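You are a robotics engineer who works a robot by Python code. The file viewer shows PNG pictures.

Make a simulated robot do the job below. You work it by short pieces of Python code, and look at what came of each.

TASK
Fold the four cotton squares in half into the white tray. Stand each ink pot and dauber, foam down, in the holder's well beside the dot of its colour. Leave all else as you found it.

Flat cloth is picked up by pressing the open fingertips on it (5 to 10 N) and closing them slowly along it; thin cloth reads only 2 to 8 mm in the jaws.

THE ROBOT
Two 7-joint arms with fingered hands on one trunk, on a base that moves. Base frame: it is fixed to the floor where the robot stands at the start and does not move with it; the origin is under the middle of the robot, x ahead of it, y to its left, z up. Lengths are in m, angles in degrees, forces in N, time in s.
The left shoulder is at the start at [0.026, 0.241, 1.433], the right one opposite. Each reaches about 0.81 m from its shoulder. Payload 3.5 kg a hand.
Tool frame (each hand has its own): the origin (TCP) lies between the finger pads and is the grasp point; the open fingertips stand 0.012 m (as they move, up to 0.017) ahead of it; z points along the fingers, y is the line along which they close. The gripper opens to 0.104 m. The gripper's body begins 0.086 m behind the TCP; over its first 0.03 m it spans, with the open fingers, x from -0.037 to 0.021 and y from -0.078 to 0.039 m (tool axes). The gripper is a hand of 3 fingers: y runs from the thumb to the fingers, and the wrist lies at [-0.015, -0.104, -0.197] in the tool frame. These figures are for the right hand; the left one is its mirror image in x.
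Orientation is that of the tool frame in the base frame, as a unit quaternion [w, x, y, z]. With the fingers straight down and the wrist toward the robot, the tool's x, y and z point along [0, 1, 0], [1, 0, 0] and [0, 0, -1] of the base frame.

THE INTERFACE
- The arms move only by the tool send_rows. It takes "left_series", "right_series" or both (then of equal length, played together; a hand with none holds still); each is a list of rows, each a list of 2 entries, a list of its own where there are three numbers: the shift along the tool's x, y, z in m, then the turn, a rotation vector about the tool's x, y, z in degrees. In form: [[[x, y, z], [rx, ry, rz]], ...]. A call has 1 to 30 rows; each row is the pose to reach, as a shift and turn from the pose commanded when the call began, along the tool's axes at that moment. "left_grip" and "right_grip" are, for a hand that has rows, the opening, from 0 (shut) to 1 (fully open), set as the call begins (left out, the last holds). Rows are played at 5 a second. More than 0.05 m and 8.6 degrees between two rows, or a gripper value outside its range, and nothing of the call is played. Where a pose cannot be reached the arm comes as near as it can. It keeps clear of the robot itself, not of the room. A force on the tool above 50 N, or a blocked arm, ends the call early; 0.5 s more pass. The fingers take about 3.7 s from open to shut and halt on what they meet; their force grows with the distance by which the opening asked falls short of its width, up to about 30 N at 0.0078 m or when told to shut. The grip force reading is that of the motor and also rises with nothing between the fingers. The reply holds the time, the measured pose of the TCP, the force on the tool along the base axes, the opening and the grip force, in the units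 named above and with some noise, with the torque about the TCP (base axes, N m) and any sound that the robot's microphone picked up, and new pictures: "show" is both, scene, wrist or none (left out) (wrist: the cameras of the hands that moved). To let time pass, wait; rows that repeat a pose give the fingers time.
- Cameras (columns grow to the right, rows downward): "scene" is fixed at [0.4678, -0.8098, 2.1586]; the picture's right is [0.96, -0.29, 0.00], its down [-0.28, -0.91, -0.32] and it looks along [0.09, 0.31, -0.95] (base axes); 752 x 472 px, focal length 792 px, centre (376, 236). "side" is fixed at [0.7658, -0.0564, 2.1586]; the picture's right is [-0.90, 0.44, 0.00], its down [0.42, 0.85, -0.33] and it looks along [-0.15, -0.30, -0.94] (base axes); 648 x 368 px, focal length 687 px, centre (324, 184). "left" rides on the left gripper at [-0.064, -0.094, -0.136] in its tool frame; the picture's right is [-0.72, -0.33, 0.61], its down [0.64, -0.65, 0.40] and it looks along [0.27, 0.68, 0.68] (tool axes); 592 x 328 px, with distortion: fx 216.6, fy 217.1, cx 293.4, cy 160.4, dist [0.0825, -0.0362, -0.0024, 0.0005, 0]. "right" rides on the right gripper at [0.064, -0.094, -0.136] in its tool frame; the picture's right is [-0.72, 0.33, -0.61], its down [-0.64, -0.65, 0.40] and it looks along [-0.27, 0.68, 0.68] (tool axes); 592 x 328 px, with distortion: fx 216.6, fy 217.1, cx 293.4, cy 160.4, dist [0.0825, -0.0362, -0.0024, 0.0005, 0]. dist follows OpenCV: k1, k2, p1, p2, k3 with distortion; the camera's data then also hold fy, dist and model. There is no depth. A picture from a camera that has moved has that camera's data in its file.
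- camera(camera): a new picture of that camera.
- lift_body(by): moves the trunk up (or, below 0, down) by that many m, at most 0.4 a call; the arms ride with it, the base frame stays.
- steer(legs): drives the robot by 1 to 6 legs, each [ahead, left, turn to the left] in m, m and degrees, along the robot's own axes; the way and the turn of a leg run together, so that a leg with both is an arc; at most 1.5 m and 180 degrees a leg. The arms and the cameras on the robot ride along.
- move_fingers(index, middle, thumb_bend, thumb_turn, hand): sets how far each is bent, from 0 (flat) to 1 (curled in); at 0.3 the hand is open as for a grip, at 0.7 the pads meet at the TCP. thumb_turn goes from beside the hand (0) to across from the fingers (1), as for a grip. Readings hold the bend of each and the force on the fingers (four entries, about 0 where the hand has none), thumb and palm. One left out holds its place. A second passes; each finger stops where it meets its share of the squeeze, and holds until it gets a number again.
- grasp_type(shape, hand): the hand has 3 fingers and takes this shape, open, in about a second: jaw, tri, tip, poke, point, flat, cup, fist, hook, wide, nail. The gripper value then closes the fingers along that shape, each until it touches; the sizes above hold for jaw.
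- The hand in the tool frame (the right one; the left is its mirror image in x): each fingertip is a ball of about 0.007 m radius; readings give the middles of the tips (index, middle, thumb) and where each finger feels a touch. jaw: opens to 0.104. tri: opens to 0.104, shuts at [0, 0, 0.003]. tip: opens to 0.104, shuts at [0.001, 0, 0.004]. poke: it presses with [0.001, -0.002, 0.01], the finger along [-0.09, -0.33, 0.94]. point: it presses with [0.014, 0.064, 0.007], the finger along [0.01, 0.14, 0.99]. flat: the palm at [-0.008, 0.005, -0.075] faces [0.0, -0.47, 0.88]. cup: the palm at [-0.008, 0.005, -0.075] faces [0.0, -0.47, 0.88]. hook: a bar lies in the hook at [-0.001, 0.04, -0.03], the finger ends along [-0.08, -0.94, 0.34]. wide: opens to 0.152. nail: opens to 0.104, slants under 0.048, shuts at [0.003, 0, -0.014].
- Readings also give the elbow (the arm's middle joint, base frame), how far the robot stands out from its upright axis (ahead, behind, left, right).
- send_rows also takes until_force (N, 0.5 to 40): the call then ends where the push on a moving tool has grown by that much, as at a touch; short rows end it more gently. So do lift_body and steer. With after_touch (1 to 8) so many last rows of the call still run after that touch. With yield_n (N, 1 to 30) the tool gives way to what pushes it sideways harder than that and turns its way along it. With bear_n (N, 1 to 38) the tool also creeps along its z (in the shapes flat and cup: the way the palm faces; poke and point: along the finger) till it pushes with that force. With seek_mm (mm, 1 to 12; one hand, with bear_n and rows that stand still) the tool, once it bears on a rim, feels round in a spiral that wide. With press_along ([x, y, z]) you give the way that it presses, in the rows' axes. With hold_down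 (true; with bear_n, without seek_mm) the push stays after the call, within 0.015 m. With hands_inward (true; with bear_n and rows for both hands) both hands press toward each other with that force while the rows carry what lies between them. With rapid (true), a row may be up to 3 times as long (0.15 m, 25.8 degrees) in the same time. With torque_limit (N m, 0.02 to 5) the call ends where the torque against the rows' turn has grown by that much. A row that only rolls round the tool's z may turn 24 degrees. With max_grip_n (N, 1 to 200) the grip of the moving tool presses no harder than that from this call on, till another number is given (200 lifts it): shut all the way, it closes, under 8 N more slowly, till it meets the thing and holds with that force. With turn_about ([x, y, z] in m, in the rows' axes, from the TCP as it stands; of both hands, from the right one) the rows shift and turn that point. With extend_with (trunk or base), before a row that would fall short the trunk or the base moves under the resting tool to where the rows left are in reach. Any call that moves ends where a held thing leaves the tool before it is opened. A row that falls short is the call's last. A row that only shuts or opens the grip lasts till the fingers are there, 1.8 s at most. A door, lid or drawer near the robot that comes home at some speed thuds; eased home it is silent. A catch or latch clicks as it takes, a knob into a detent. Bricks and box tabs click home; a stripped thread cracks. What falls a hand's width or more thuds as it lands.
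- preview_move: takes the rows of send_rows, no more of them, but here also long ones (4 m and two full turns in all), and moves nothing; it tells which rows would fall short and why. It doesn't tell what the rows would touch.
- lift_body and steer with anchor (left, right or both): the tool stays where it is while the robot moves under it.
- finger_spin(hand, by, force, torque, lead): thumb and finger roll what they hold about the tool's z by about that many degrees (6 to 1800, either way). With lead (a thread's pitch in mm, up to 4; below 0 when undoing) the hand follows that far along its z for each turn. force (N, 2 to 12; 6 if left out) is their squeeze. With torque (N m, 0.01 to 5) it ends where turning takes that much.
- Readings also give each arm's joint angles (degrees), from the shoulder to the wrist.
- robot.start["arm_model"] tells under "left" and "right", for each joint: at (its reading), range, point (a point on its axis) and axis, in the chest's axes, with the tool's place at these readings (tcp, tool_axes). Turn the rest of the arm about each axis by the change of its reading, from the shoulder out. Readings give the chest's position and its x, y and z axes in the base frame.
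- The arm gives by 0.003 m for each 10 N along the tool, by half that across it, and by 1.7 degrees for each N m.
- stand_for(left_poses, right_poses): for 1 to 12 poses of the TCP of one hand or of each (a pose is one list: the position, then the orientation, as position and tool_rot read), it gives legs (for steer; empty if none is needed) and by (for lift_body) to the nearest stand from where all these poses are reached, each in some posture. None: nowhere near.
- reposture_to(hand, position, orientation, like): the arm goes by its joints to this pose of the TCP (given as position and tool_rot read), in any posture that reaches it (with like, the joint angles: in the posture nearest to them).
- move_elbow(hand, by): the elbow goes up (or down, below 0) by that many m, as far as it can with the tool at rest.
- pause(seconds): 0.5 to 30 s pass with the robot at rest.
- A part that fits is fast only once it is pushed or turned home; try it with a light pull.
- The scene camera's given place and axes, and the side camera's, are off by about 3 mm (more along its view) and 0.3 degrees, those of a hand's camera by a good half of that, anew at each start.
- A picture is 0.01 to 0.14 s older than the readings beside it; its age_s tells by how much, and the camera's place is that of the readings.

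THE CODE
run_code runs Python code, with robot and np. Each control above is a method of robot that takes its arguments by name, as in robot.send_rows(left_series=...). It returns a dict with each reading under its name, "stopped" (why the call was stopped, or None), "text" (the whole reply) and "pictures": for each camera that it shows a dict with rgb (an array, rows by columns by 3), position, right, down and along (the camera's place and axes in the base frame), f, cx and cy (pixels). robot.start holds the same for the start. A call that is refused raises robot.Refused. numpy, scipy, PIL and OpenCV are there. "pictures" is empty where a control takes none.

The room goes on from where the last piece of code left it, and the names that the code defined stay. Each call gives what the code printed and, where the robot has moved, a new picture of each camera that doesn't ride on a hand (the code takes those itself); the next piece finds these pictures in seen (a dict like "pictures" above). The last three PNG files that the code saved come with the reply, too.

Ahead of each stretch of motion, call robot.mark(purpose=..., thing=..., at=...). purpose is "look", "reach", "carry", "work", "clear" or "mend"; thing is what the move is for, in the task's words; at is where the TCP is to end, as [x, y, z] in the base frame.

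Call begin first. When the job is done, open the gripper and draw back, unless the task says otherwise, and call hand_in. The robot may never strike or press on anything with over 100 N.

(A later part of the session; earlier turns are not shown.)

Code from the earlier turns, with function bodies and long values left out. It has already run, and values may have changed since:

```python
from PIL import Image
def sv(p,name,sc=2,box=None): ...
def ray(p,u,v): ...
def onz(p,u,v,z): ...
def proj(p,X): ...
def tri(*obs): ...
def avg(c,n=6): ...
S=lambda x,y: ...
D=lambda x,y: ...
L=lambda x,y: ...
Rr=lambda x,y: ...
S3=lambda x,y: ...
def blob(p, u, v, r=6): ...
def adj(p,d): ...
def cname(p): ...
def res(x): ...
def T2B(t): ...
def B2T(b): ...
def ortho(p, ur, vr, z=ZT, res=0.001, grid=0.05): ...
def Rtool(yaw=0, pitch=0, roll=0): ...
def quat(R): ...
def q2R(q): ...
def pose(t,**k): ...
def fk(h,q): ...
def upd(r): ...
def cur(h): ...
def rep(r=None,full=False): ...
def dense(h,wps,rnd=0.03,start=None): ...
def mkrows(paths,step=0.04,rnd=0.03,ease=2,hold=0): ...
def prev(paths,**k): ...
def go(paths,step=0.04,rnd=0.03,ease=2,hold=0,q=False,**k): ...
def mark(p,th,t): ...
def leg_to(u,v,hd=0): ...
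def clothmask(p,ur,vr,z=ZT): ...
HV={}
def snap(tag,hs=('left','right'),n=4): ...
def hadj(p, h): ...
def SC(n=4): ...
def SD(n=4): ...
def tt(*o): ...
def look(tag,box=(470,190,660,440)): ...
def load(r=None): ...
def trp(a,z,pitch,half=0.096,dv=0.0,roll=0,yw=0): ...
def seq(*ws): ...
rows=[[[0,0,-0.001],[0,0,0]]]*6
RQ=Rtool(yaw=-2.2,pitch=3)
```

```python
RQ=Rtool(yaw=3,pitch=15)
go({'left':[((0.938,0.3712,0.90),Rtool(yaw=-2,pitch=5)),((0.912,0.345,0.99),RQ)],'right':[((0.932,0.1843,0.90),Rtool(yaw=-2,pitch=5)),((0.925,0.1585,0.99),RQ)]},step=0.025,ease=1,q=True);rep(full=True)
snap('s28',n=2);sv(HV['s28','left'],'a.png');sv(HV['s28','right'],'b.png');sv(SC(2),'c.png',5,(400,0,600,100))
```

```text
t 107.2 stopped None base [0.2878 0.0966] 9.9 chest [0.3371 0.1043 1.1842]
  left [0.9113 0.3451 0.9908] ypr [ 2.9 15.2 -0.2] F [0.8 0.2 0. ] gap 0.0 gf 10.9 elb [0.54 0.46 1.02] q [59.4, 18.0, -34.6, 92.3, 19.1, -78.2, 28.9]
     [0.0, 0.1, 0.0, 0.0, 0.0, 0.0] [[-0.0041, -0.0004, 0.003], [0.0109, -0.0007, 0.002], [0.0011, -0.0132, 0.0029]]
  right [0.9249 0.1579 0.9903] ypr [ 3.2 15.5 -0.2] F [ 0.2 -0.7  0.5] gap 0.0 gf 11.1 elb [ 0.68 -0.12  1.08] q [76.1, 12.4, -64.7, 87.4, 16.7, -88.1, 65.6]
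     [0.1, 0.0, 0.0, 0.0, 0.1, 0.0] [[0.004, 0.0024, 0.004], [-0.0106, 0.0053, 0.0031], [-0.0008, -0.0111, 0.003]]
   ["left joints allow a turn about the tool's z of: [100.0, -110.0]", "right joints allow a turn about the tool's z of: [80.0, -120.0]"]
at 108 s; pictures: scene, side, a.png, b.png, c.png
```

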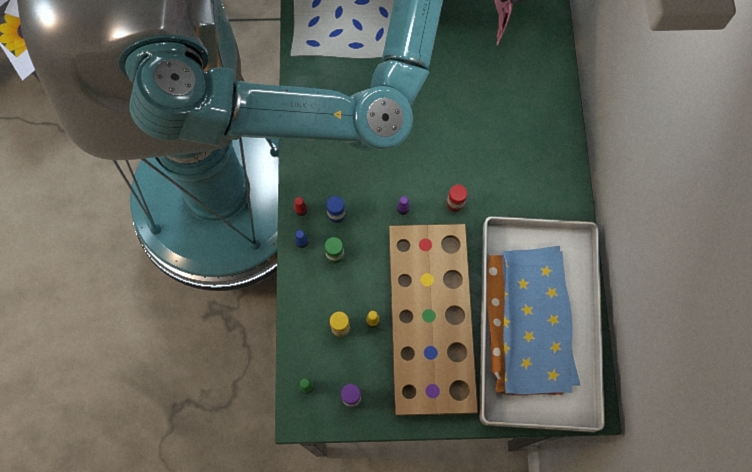

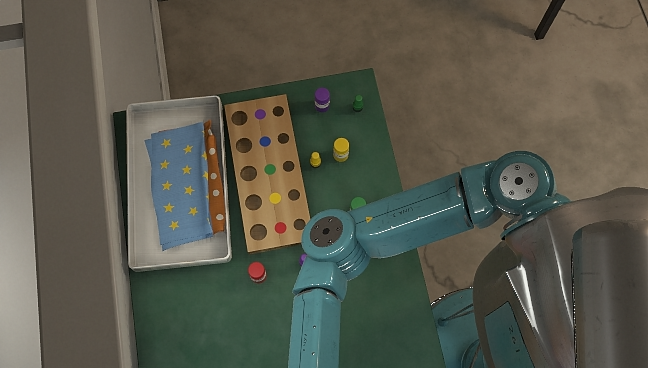

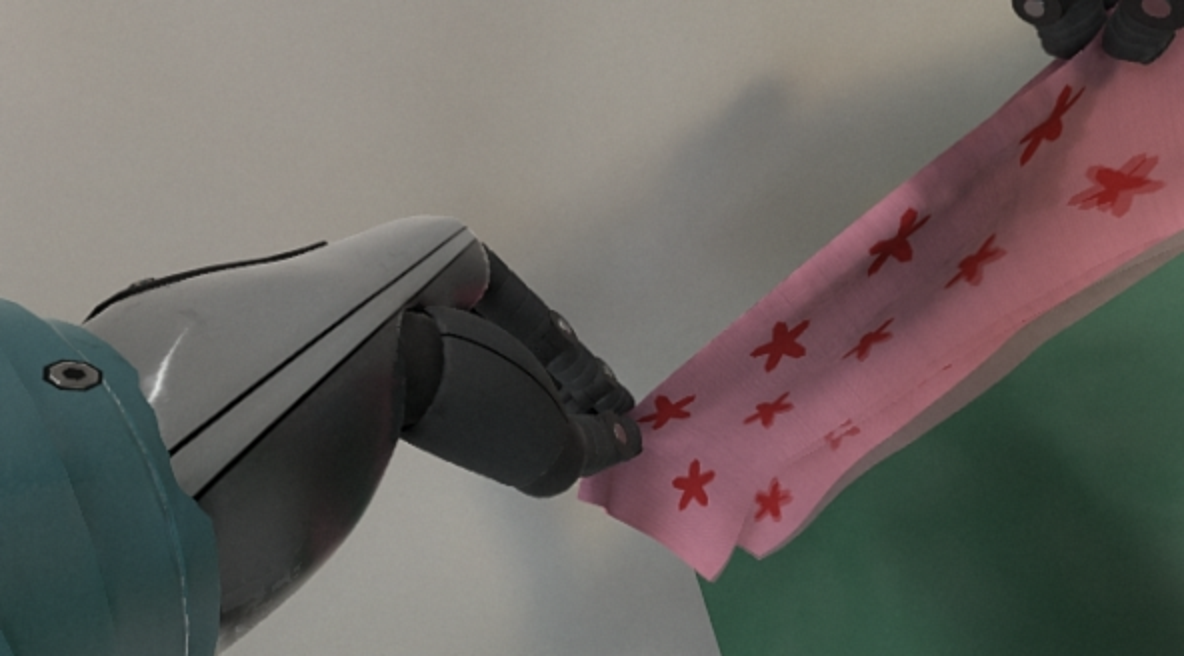

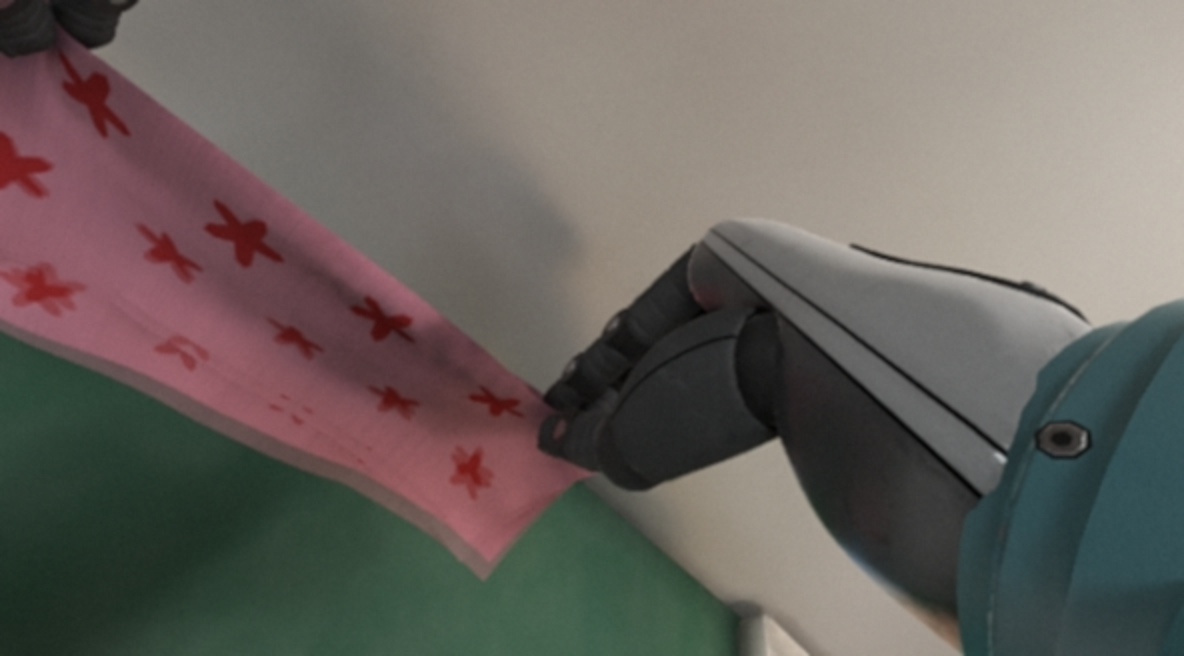

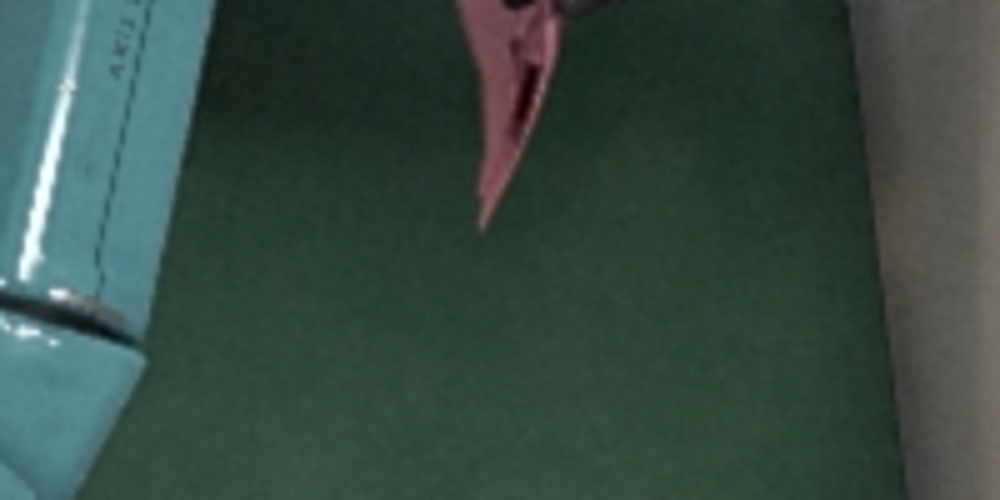

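```python
snap('s28',n=3);sv(HV['s28','left'],'a.png',4,(270,0,592,328));sv(HV['s28','right'],'b.png',4,(0,0,322,328));sv(SC(3),'c.png',10,(460,0,560,60))
```

```text
at 109 s; pictures: a.png, b.png, c.png
```

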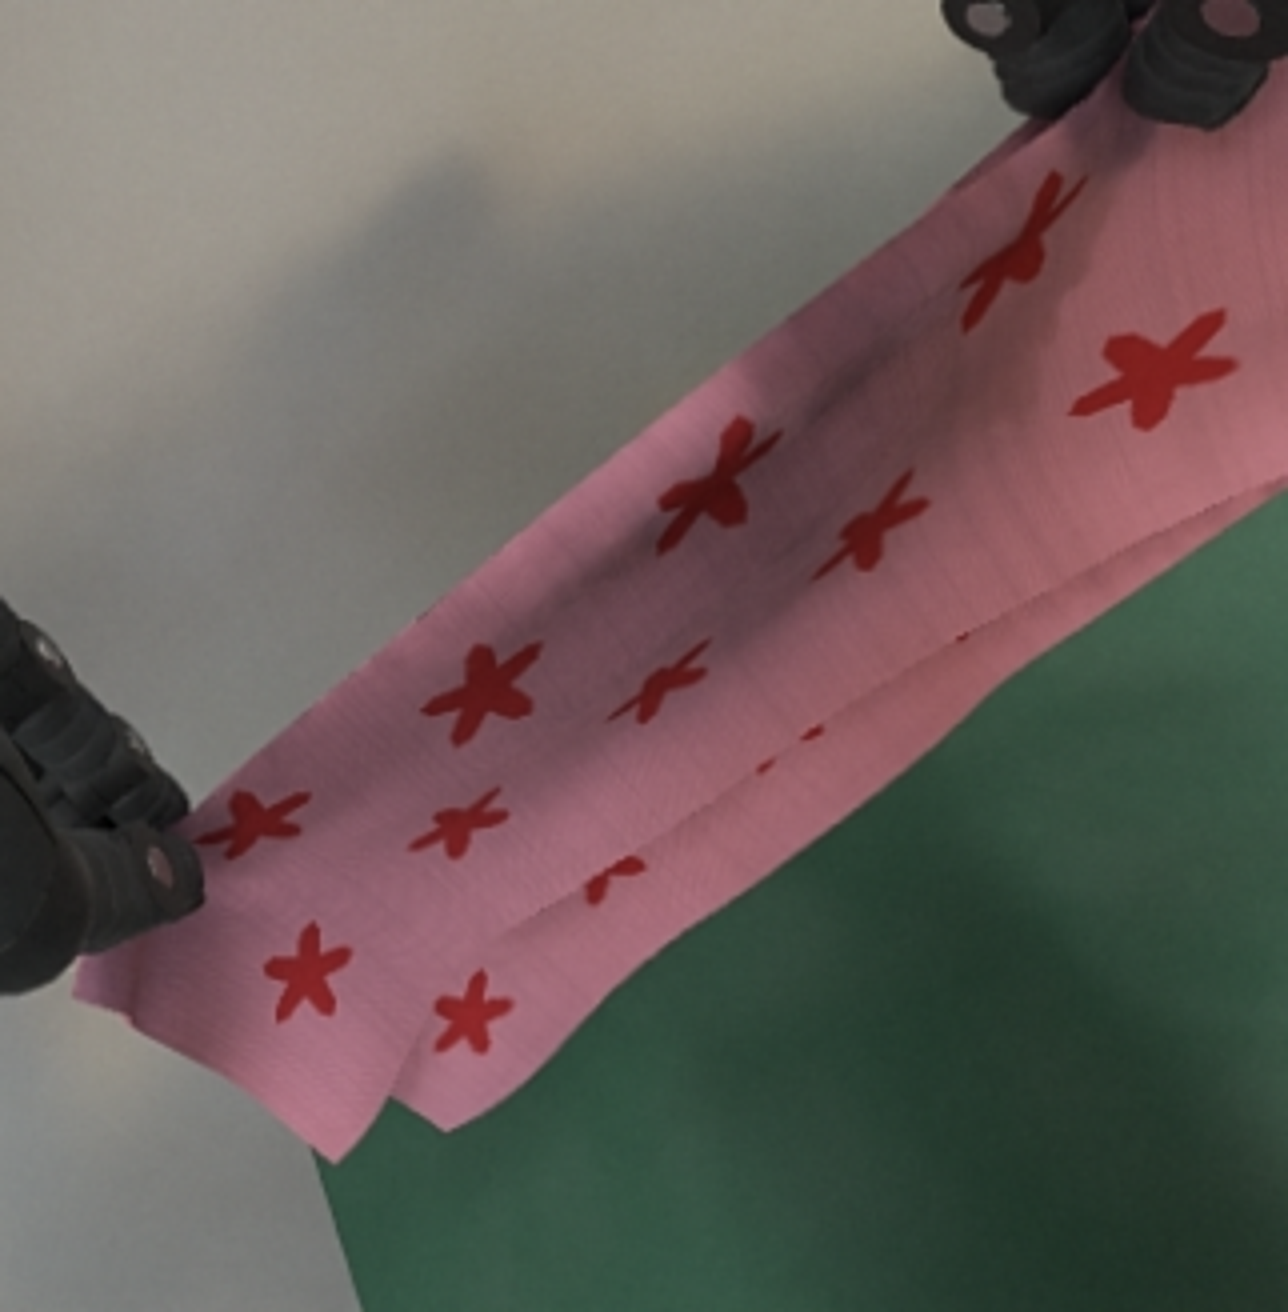

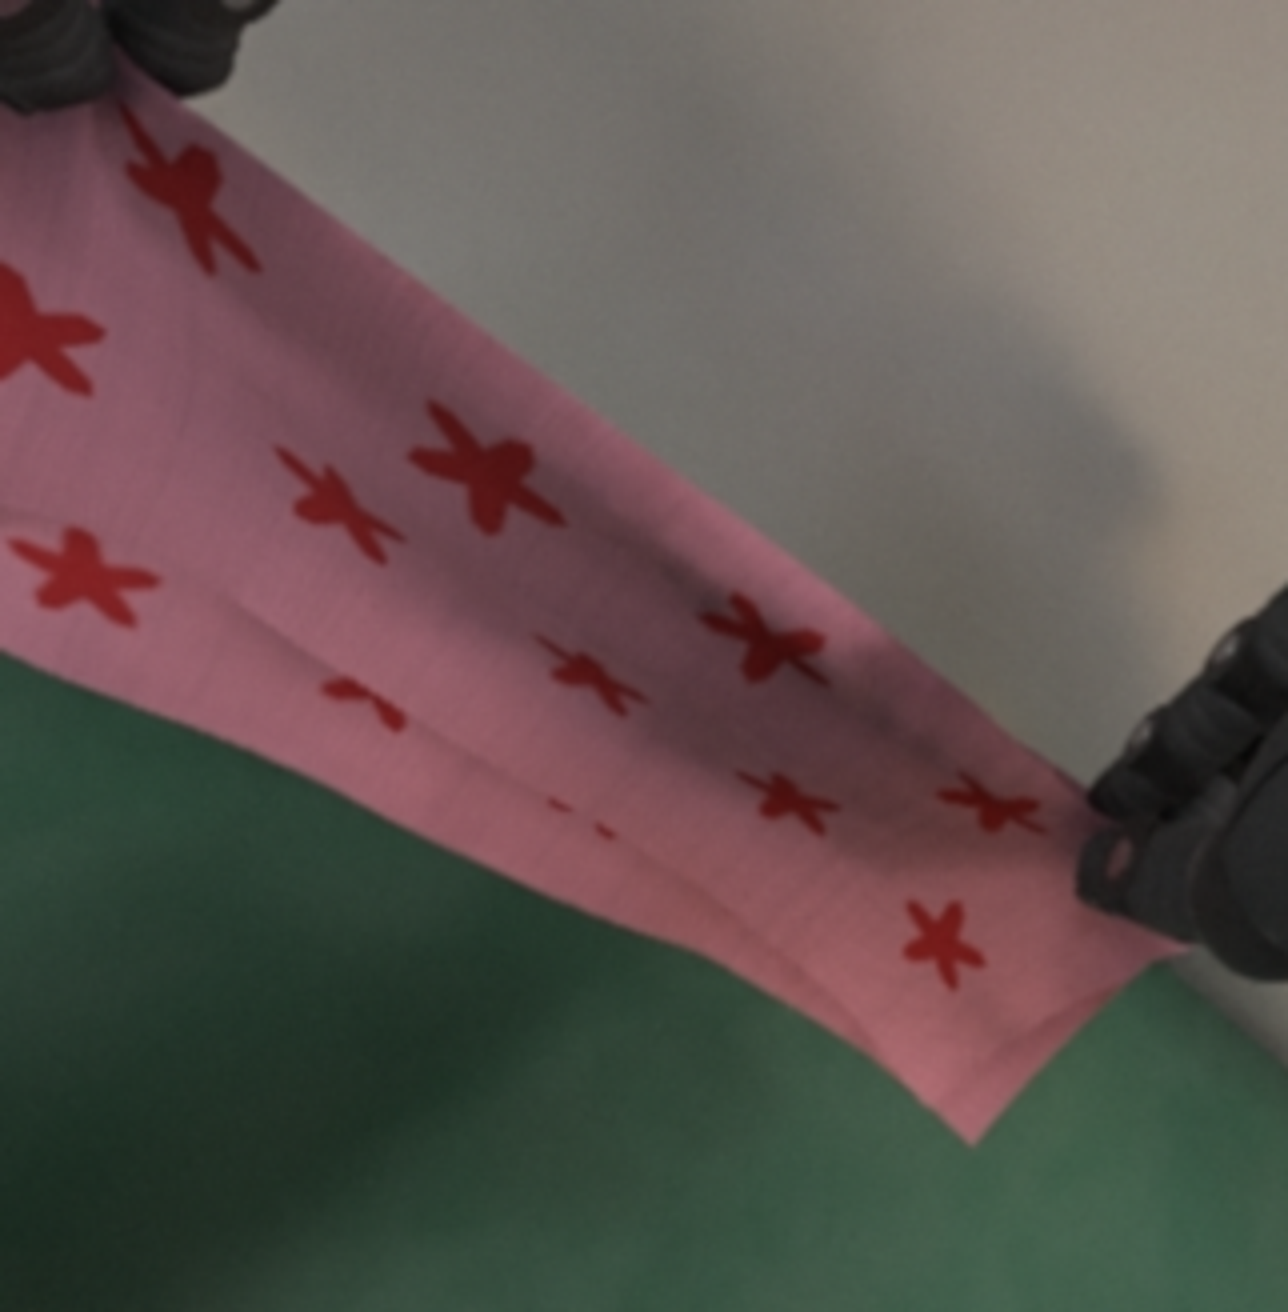

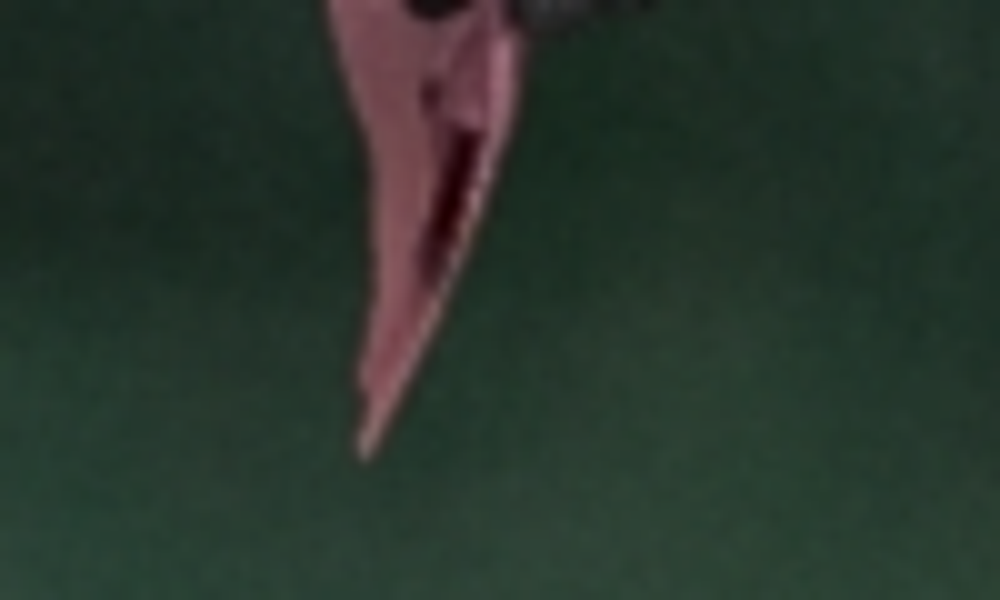

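```python
pl=hadj(HV['s28','left'],'left');pr=hadj(HV['s28','right'],'right');ps=SC(2)
Lp=lambda x,y:(pl,270+x/4,y/4);Rp=lambda x,y:(pr,x/4,y/4)
for n,a,b in[('n1',(307,972),(15,328)),('n2',(458,825),(335,507)),('n3',(660,682),(587,677)),('n4',(870,525),(790,803)),('n5',(1153,372),(940,943)),('f1',(473,1012),(84,577)),('f2',(613,880),(363,703)),('f3',(788,750),(582,818)),
             ('t1',(255,822),(185,190)),('t2',(486,692),(485,467)),('t3',(718,485),(762,637)),('t4',(1020,250),(990,805))]:
    print(n,tt(Lp(*a),Rp(*b)))
print('far corner R',tt(Rp(973,1146),(ps,496.5,46)),'near corner R',tt(Rp(925,1100),(ps,496,39)))
for n,(a,b) in dict(nearL=(335,1163),farL=(446,1131)).items():
    o,d=ray(*Lp(a,b));o=B2T(o);d=B2T(d);print(n,[o+d*(uu-o[0])/d[0] for uu in(0.885,0.895,0.905,0.915)])
```

```text
n1 (array([0.9037, 0.347 , 0.9297]), [0.0003, 0.0003])
n2 (array([0.9166, 0.3023, 0.927 ]), [0.0004, 0.0004])
n3 (array([0.9203, 0.2533, 0.9265]), [0.0006, 0.0006])
n4 (array([0.9279, 0.2072, 0.9232]), [0.0005, 0.0005])
n5 (array([0.9281, 0.1583, 0.9157]), [0.0003, 0.0003])
f1 (array([0.9065, 0.3314, 0.879 ]), [0.0004, 0.0004])
f2 (array([0.9213, 0.287 , 0.8734]), [0.0002, 0.0002])
f3 (array([0.9286, 0.239 , 0.8727]), [0.0, 0.0])
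t1 (array([0.9049, 0.3265, 0.976 ]), [0.0003, 0.0003])
t2 (array([0.9076, 0.2791, 0.9675]), [0.0006, 0.0006])
t3 (array([0.9112, 0.2319, 0.9731]), [0.0004, 0.0004])
t4 (array([0.9211, 0.1791, 0.9669]), [0.0002, 0.0002])
far corner R (array([0.9113, 0.1171, 0.8875]), [0.0011, 0.0011]) near corner R (array([0.9128, 0.1332, 0.8863]), [0.0001, 0.0001])
nearL [array([0.885 , 0.373 , 0.8931]), array([0.895 , 0.3832, 0.8719]), array([0.905 , 0.3934, 0.8507]), array([0.915 , 0.4036, 0.8295])]
farL [array([0.885 , 0.3488, 0.8829]), array([0.895 , 0.3565, 0.8607]), array([0.905 , 0.3642, 0.8384]), array([0.915 , 0.3719, 0.8161])]
at 109 s; pictures: none, as the robot has not moved
```

```python
mark('carry','pink cotton square',(0.92,-0.45,0.99))
r=upd(robot.steer(legs=[leg_to(0.292,-0.345,-4.5)]));rep(full=True)
hp=0.0935
for nm,pa in dict(a=seq(trp(-0.07,0.985,12,hp),trp(-0.075,0.958,12,hp),trp(-0.06,0.943,12,hp),trp(-0.068,0.915,12,hp),trp(-0.03,0.885,10,hp),trp(0.025,0.83,8,hp))).items(): prev(pa,step=0.02,rnd=0.005)
look('s29')
```

```text
t 112.2 stopped None base [ 0.2924 -0.3472] -4.1 chest [ 0.3431 -0.3485  1.1842]
  left [ 0.9583 -0.2532  0.99  ] ypr [-11.1  15.1  -0.1] F [0.4 0.3 0.3] gap 0.0 gf 10.9 elb [ 0.63 -0.05  1.02] q [59.4, 18.0, -34.6, 92.2, 19.1, -78.2, 28.8]
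     [0.0, 0.0, 0.1, 0.1, 0.2, 0.0] [[-0.0041, -0.0004, 0.003], [0.0109, -0.0007, 0.002], [0.0011, -0.0132, 0.0029]]
  right [ 0.9259 -0.4376  0.9899] ypr [-10.7  15.4  -0.1] F [ 0.8 -0.6 -0.1] gap 0.0 gf 11.0 elb [ 0.62 -0.65  1.08] q [76.1, 12.3, -64.7, 87.3, 16.8, -88.1, 65.6]
     [0.1, 0.0, 0.0, 0.0, 0.1, 0.1] [[0.004, 0.0024, 0.004], [-0.0106, 0.0053, 0.0031], [-0.0008, -0.0111, 0.003]]
every row is in reach
left fingertips at the last pose, as now bent (base frame): [[0.881, -0.544, 0.827], [0.886, -0.529, 0.828], [0.871, -0.535, 0.825]]
right fingertips at the last pose, as now bent (base frame): [[0.824, -0.713, 0.826], [0.821, -0.728, 0.828], [0.81, -0.714, 0.826]]
at 113 s; pictures: scene, side, a.png, b.png, c.png
```

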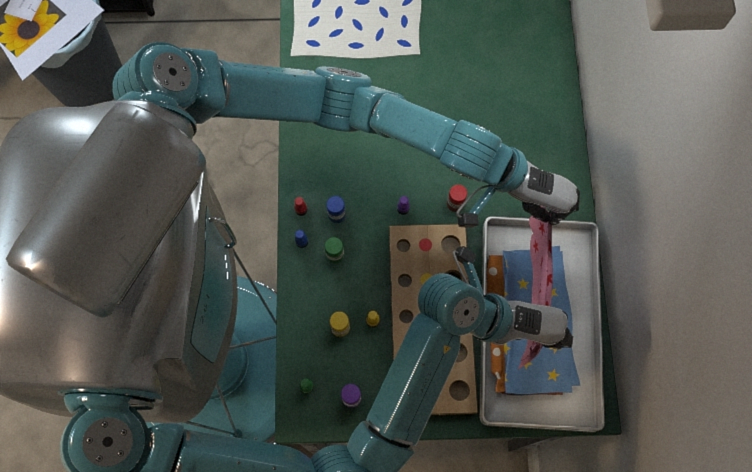

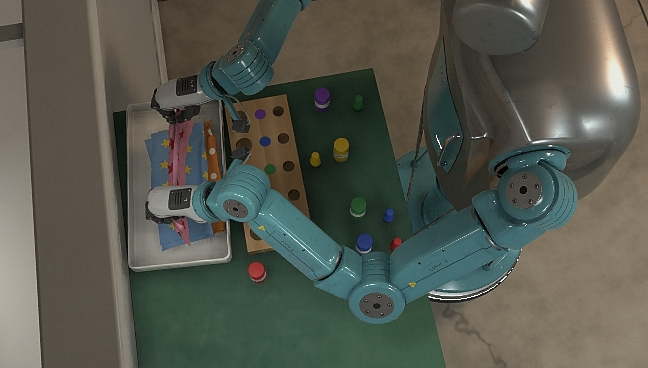

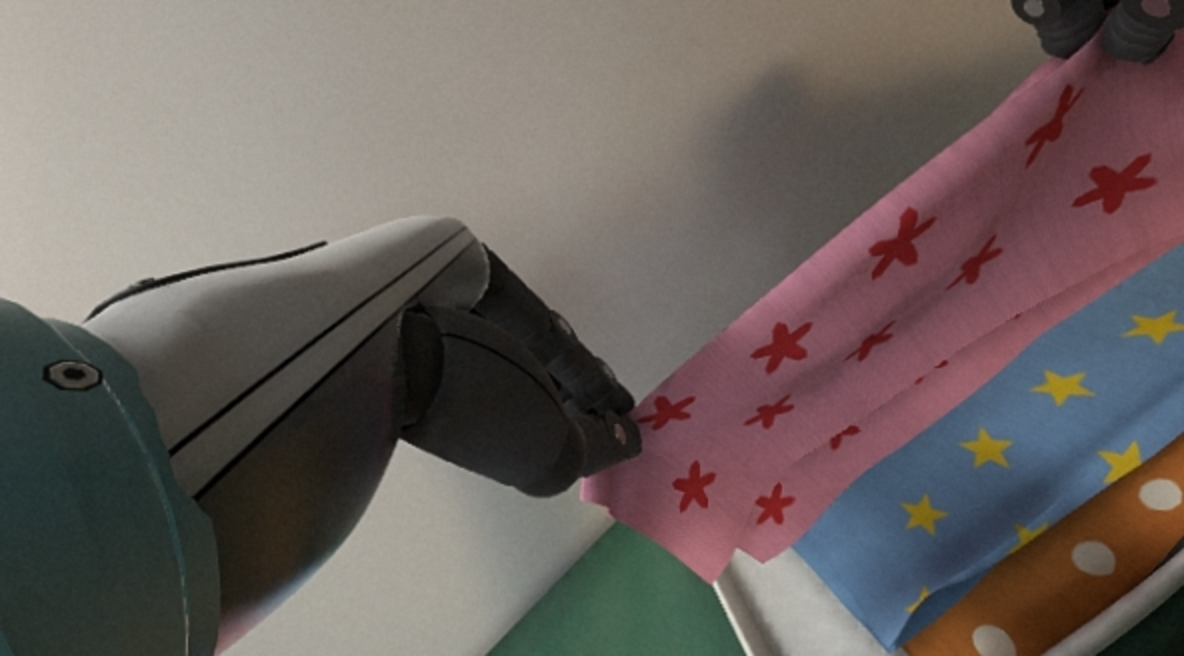

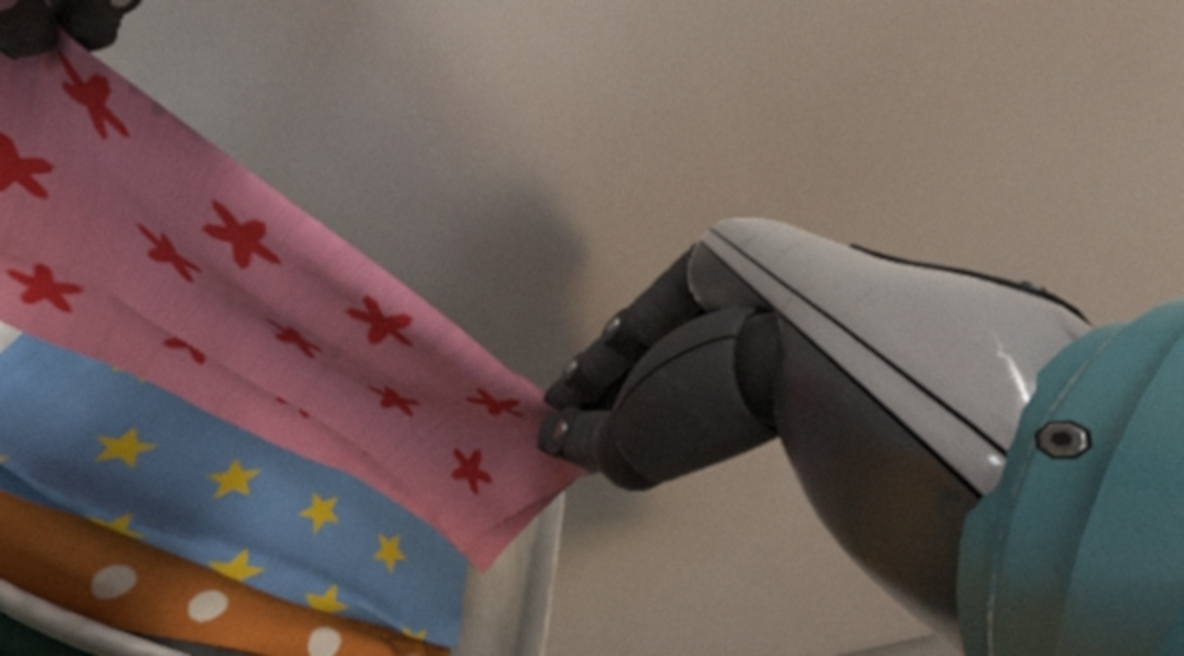

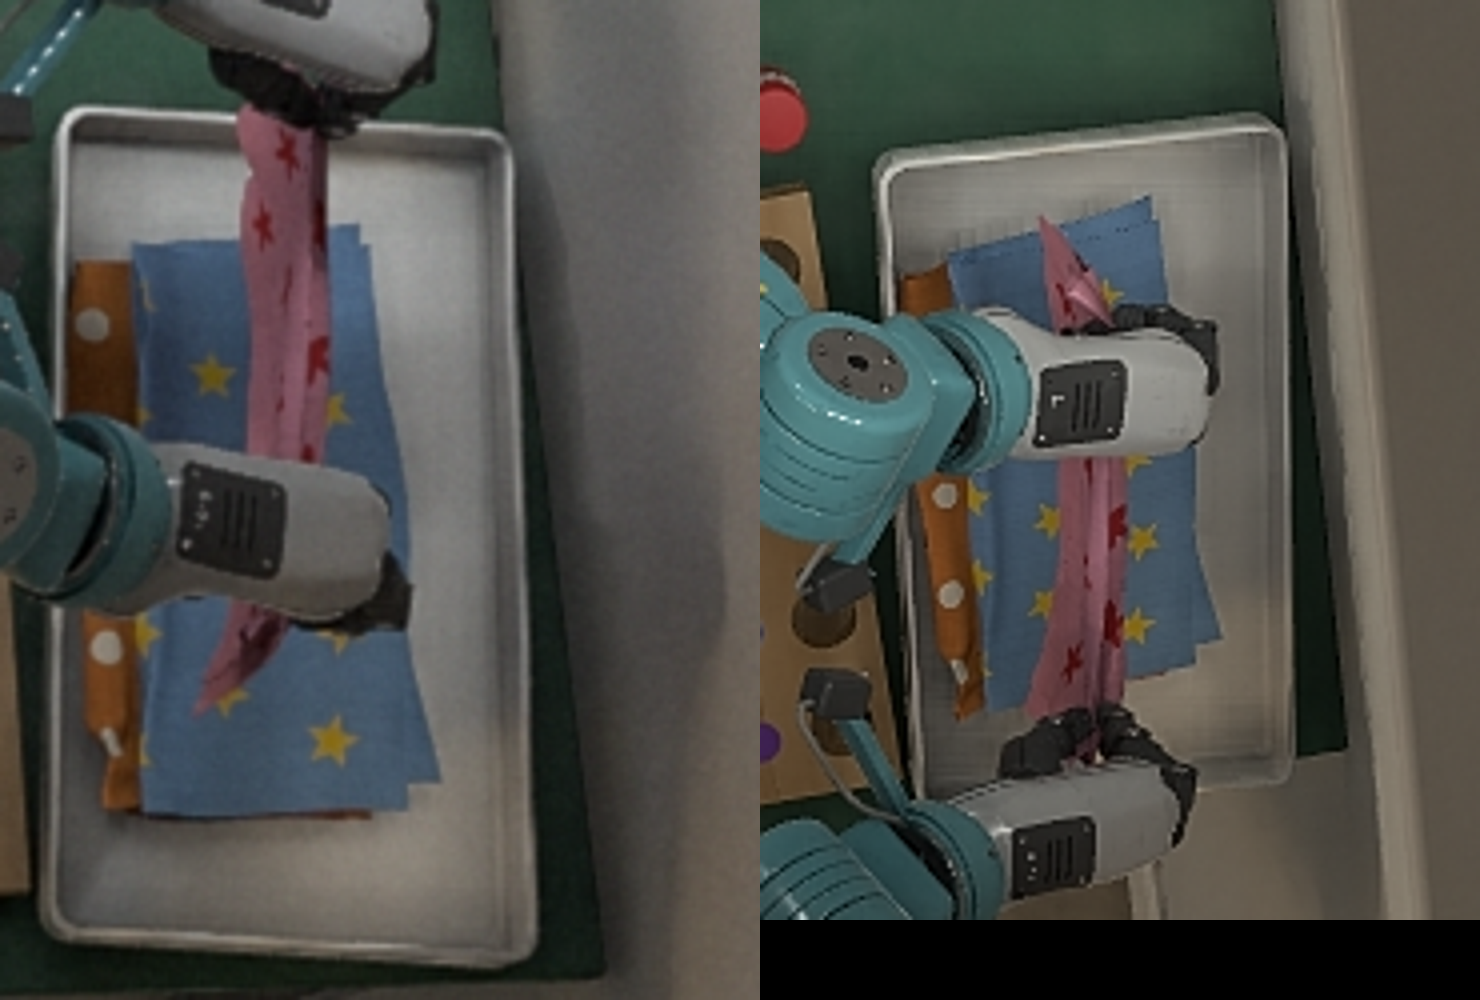

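```python
pr=hadj(HV['s29','right'],'right');pl=hadj(HV['s29','left'],'left');ps=SC(1);pd=SD(1)
print('R corner',tt((pr,486/2,572/2),(ps,470+198/4,190+715/4),(pd,260-(1025-760)/4,300-720/4)))
print('L near',tt((pl,713/2,584/2),(pd,260-(1040-760)/4,300-214/4)),'L far',tt((pl,764/2,563/2),(ps,470+245/4,190+180/4)))
mark('work','pink cotton square',trp(0.025,0.83,8,hp)['right'][0])
go(seq(trp(-0.06,0.985,12,hp),trp(-0.066,0.960,12,hp),trp(-0.052,0.944,12,hp),trp(-0.060,0.918,12,hp)),step=0.016,rnd=0.008,q=True);rep(full=True);look('s30')
```

```text
R corner (array([ 0.9017, -0.4747,  0.8916]), [0.0017, 0.0015, 0.0018])
L near (array([ 0.9432, -0.2194,  0.8825]), [0.0005, 0.0005]) L far (array([ 0.9509, -0.2378,  0.851 ]), [0.0008, 0.0008])
t 115.1 stopped None base [ 0.2907 -0.344 ] -4.3 chest [ 0.3427 -0.3499  1.1845]
  left [ 0.9085 -0.2845  0.9182] ypr [-4.8 11.9  0.4] F [0.1 0.2 0.3] gap 0.0 gf 11.2 elb [ 0.6  -0.07  0.98] q [50.1, 14.7, -40.3, 97.9, 6.7, -82.7, 40.6]
     [0.0, 0.0, 0.0, 0.1, 0.0, 0.0] [[-0.0041, -0.0004, 0.003], [0.0109, -0.0007, 0.002], [0.0011, -0.0132, 0.0029]]
  right [ 0.8939 -0.4711  0.9181] ypr [-4.6 12.  -0.1] F [-0.3 -0.8  0.4] gap 0.0 gf 10.7 elb [ 0.59 -0.7   1.04] q [66.9, 22.3, -65.6, 95.9, 17.9, -80.2, 63.3]
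     [0.0, 0.1, 0.0, 0.0, 0.0, 0.0] [[0.004, 0.0024, 0.004], [-0.0106, 0.0047, 0.0024], [-0.0008, -0.0111, 0.003]]
   ["left joints allow a turn about the tool's z of: [130.0, -110.0]", "right joints allow a turn about the tool's z of: [100.0, -120.0]"]
at 115 s; pictures: scene, side, a.png, b.png, c.png
```

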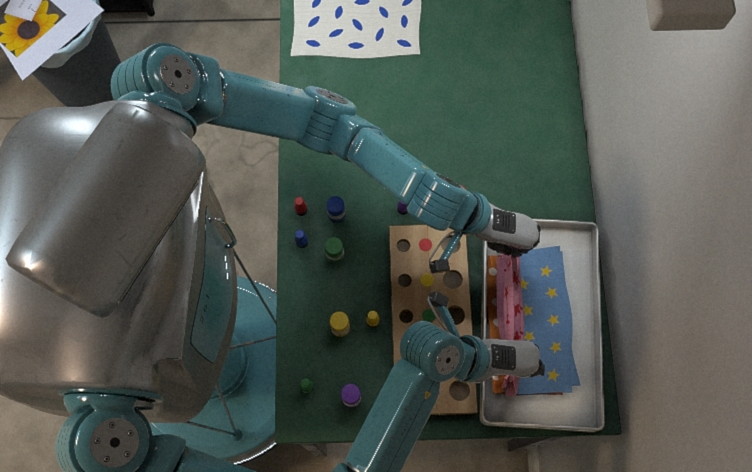

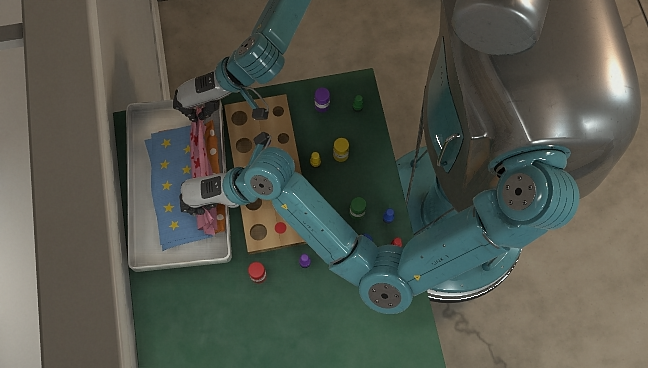

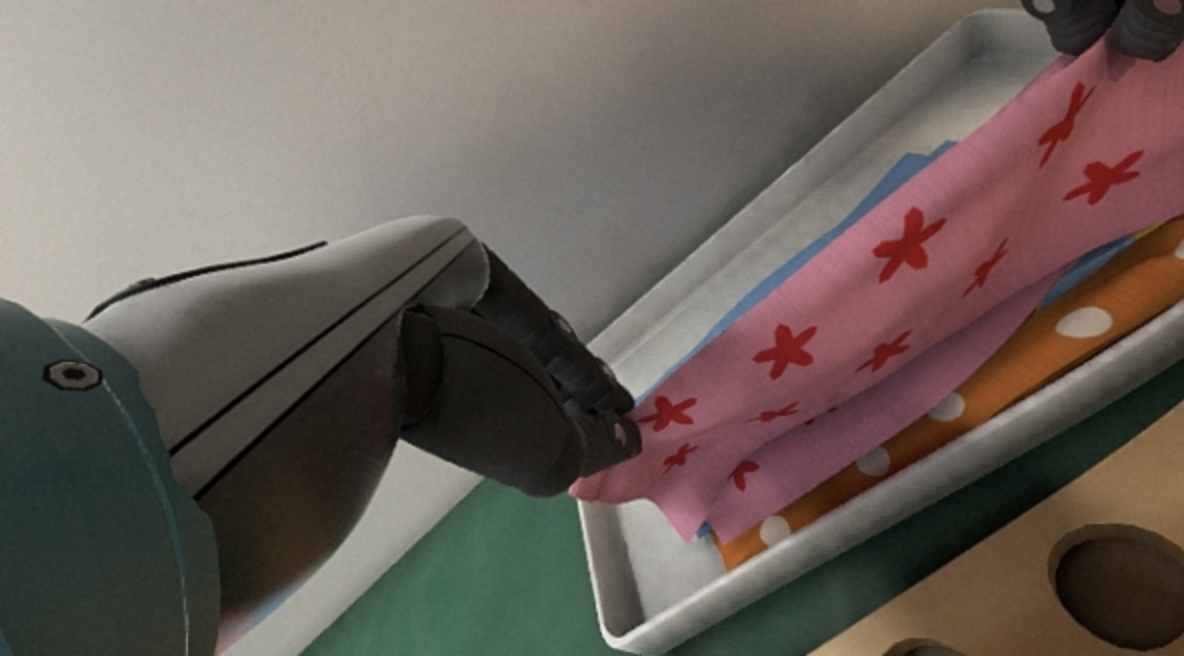

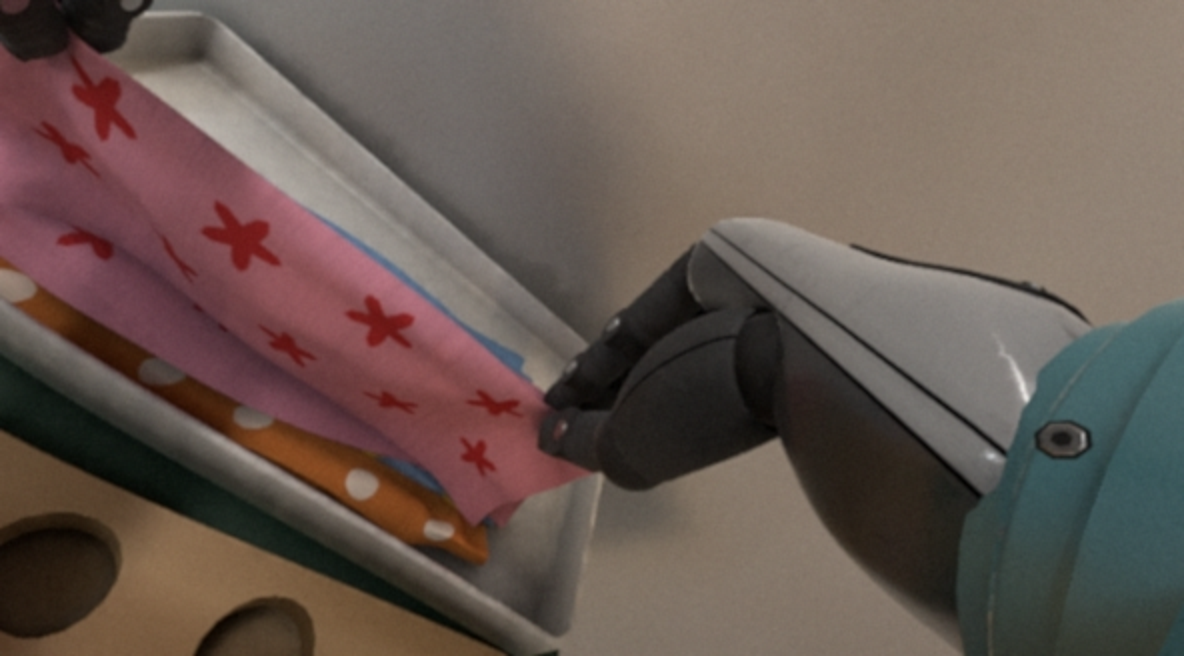

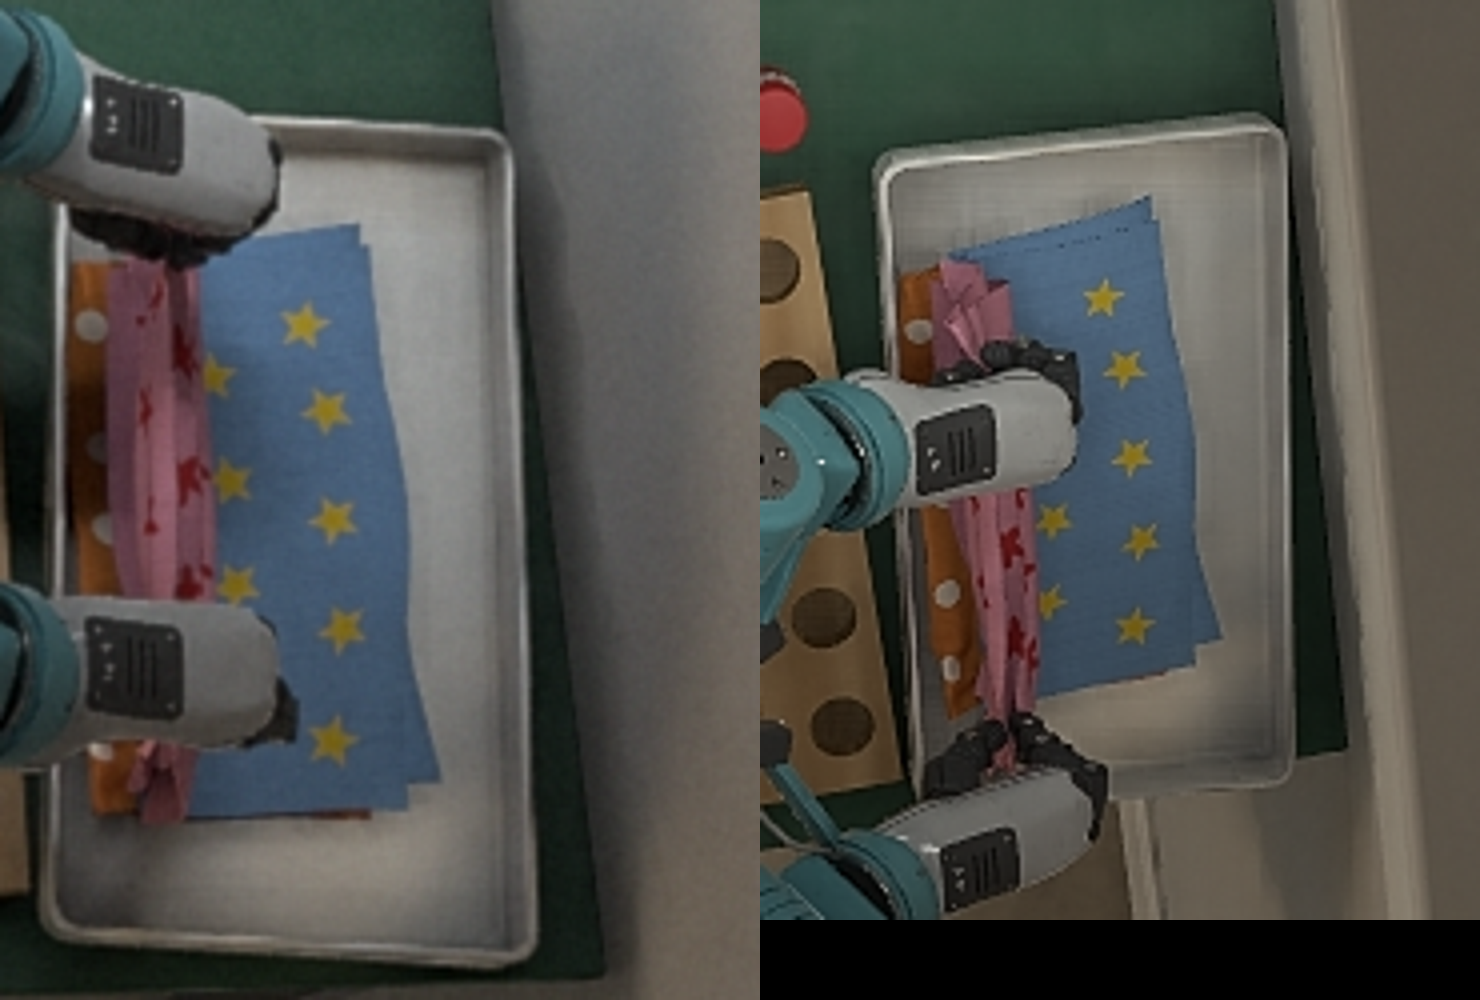

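```python
snap('s30',n=3);pr=hadj(HV['s30','right'],'right');pl=hadj(HV['s30','left'],'left')
for n,a,b in[('n1',(679,458),(66,148)),('n2',(770,414),(178,258)),('n3',(886,351),(288,347)),('n4',(988,265),(390,402)),('n5',(1103,179),(477,455)),('f1',(742,474),(88,243))]:
    print(n,tt((pl,a[0]/2,a[1]/2),(pr,b[0]/2,b[1]/2)))
sv(pl,'a.png',4,(270,0,592,328));sv(pr,'b.png',4,(0,0,322,328))
```

```text
n1 (array([ 0.9138, -0.2815,  0.8583]), [0.0001, 0.0001])
n2 (array([ 0.9085, -0.3264,  0.8473]), [0.0004, 0.0004])
n3 (array([ 0.8948, -0.3764,  0.8534]), [0.0001, 0.0001])
n4 (array([ 0.8941, -0.4201,  0.8575]), [0.0004, 0.0004])
n5 (array([ 0.9   , -0.4701,  0.8463]), [0.0004, 0.0004])
f1 (array([ 0.9123, -0.2938,  0.8187]), [0.0, 0.0])
at 115 s; pictures: a.png, b.png
```

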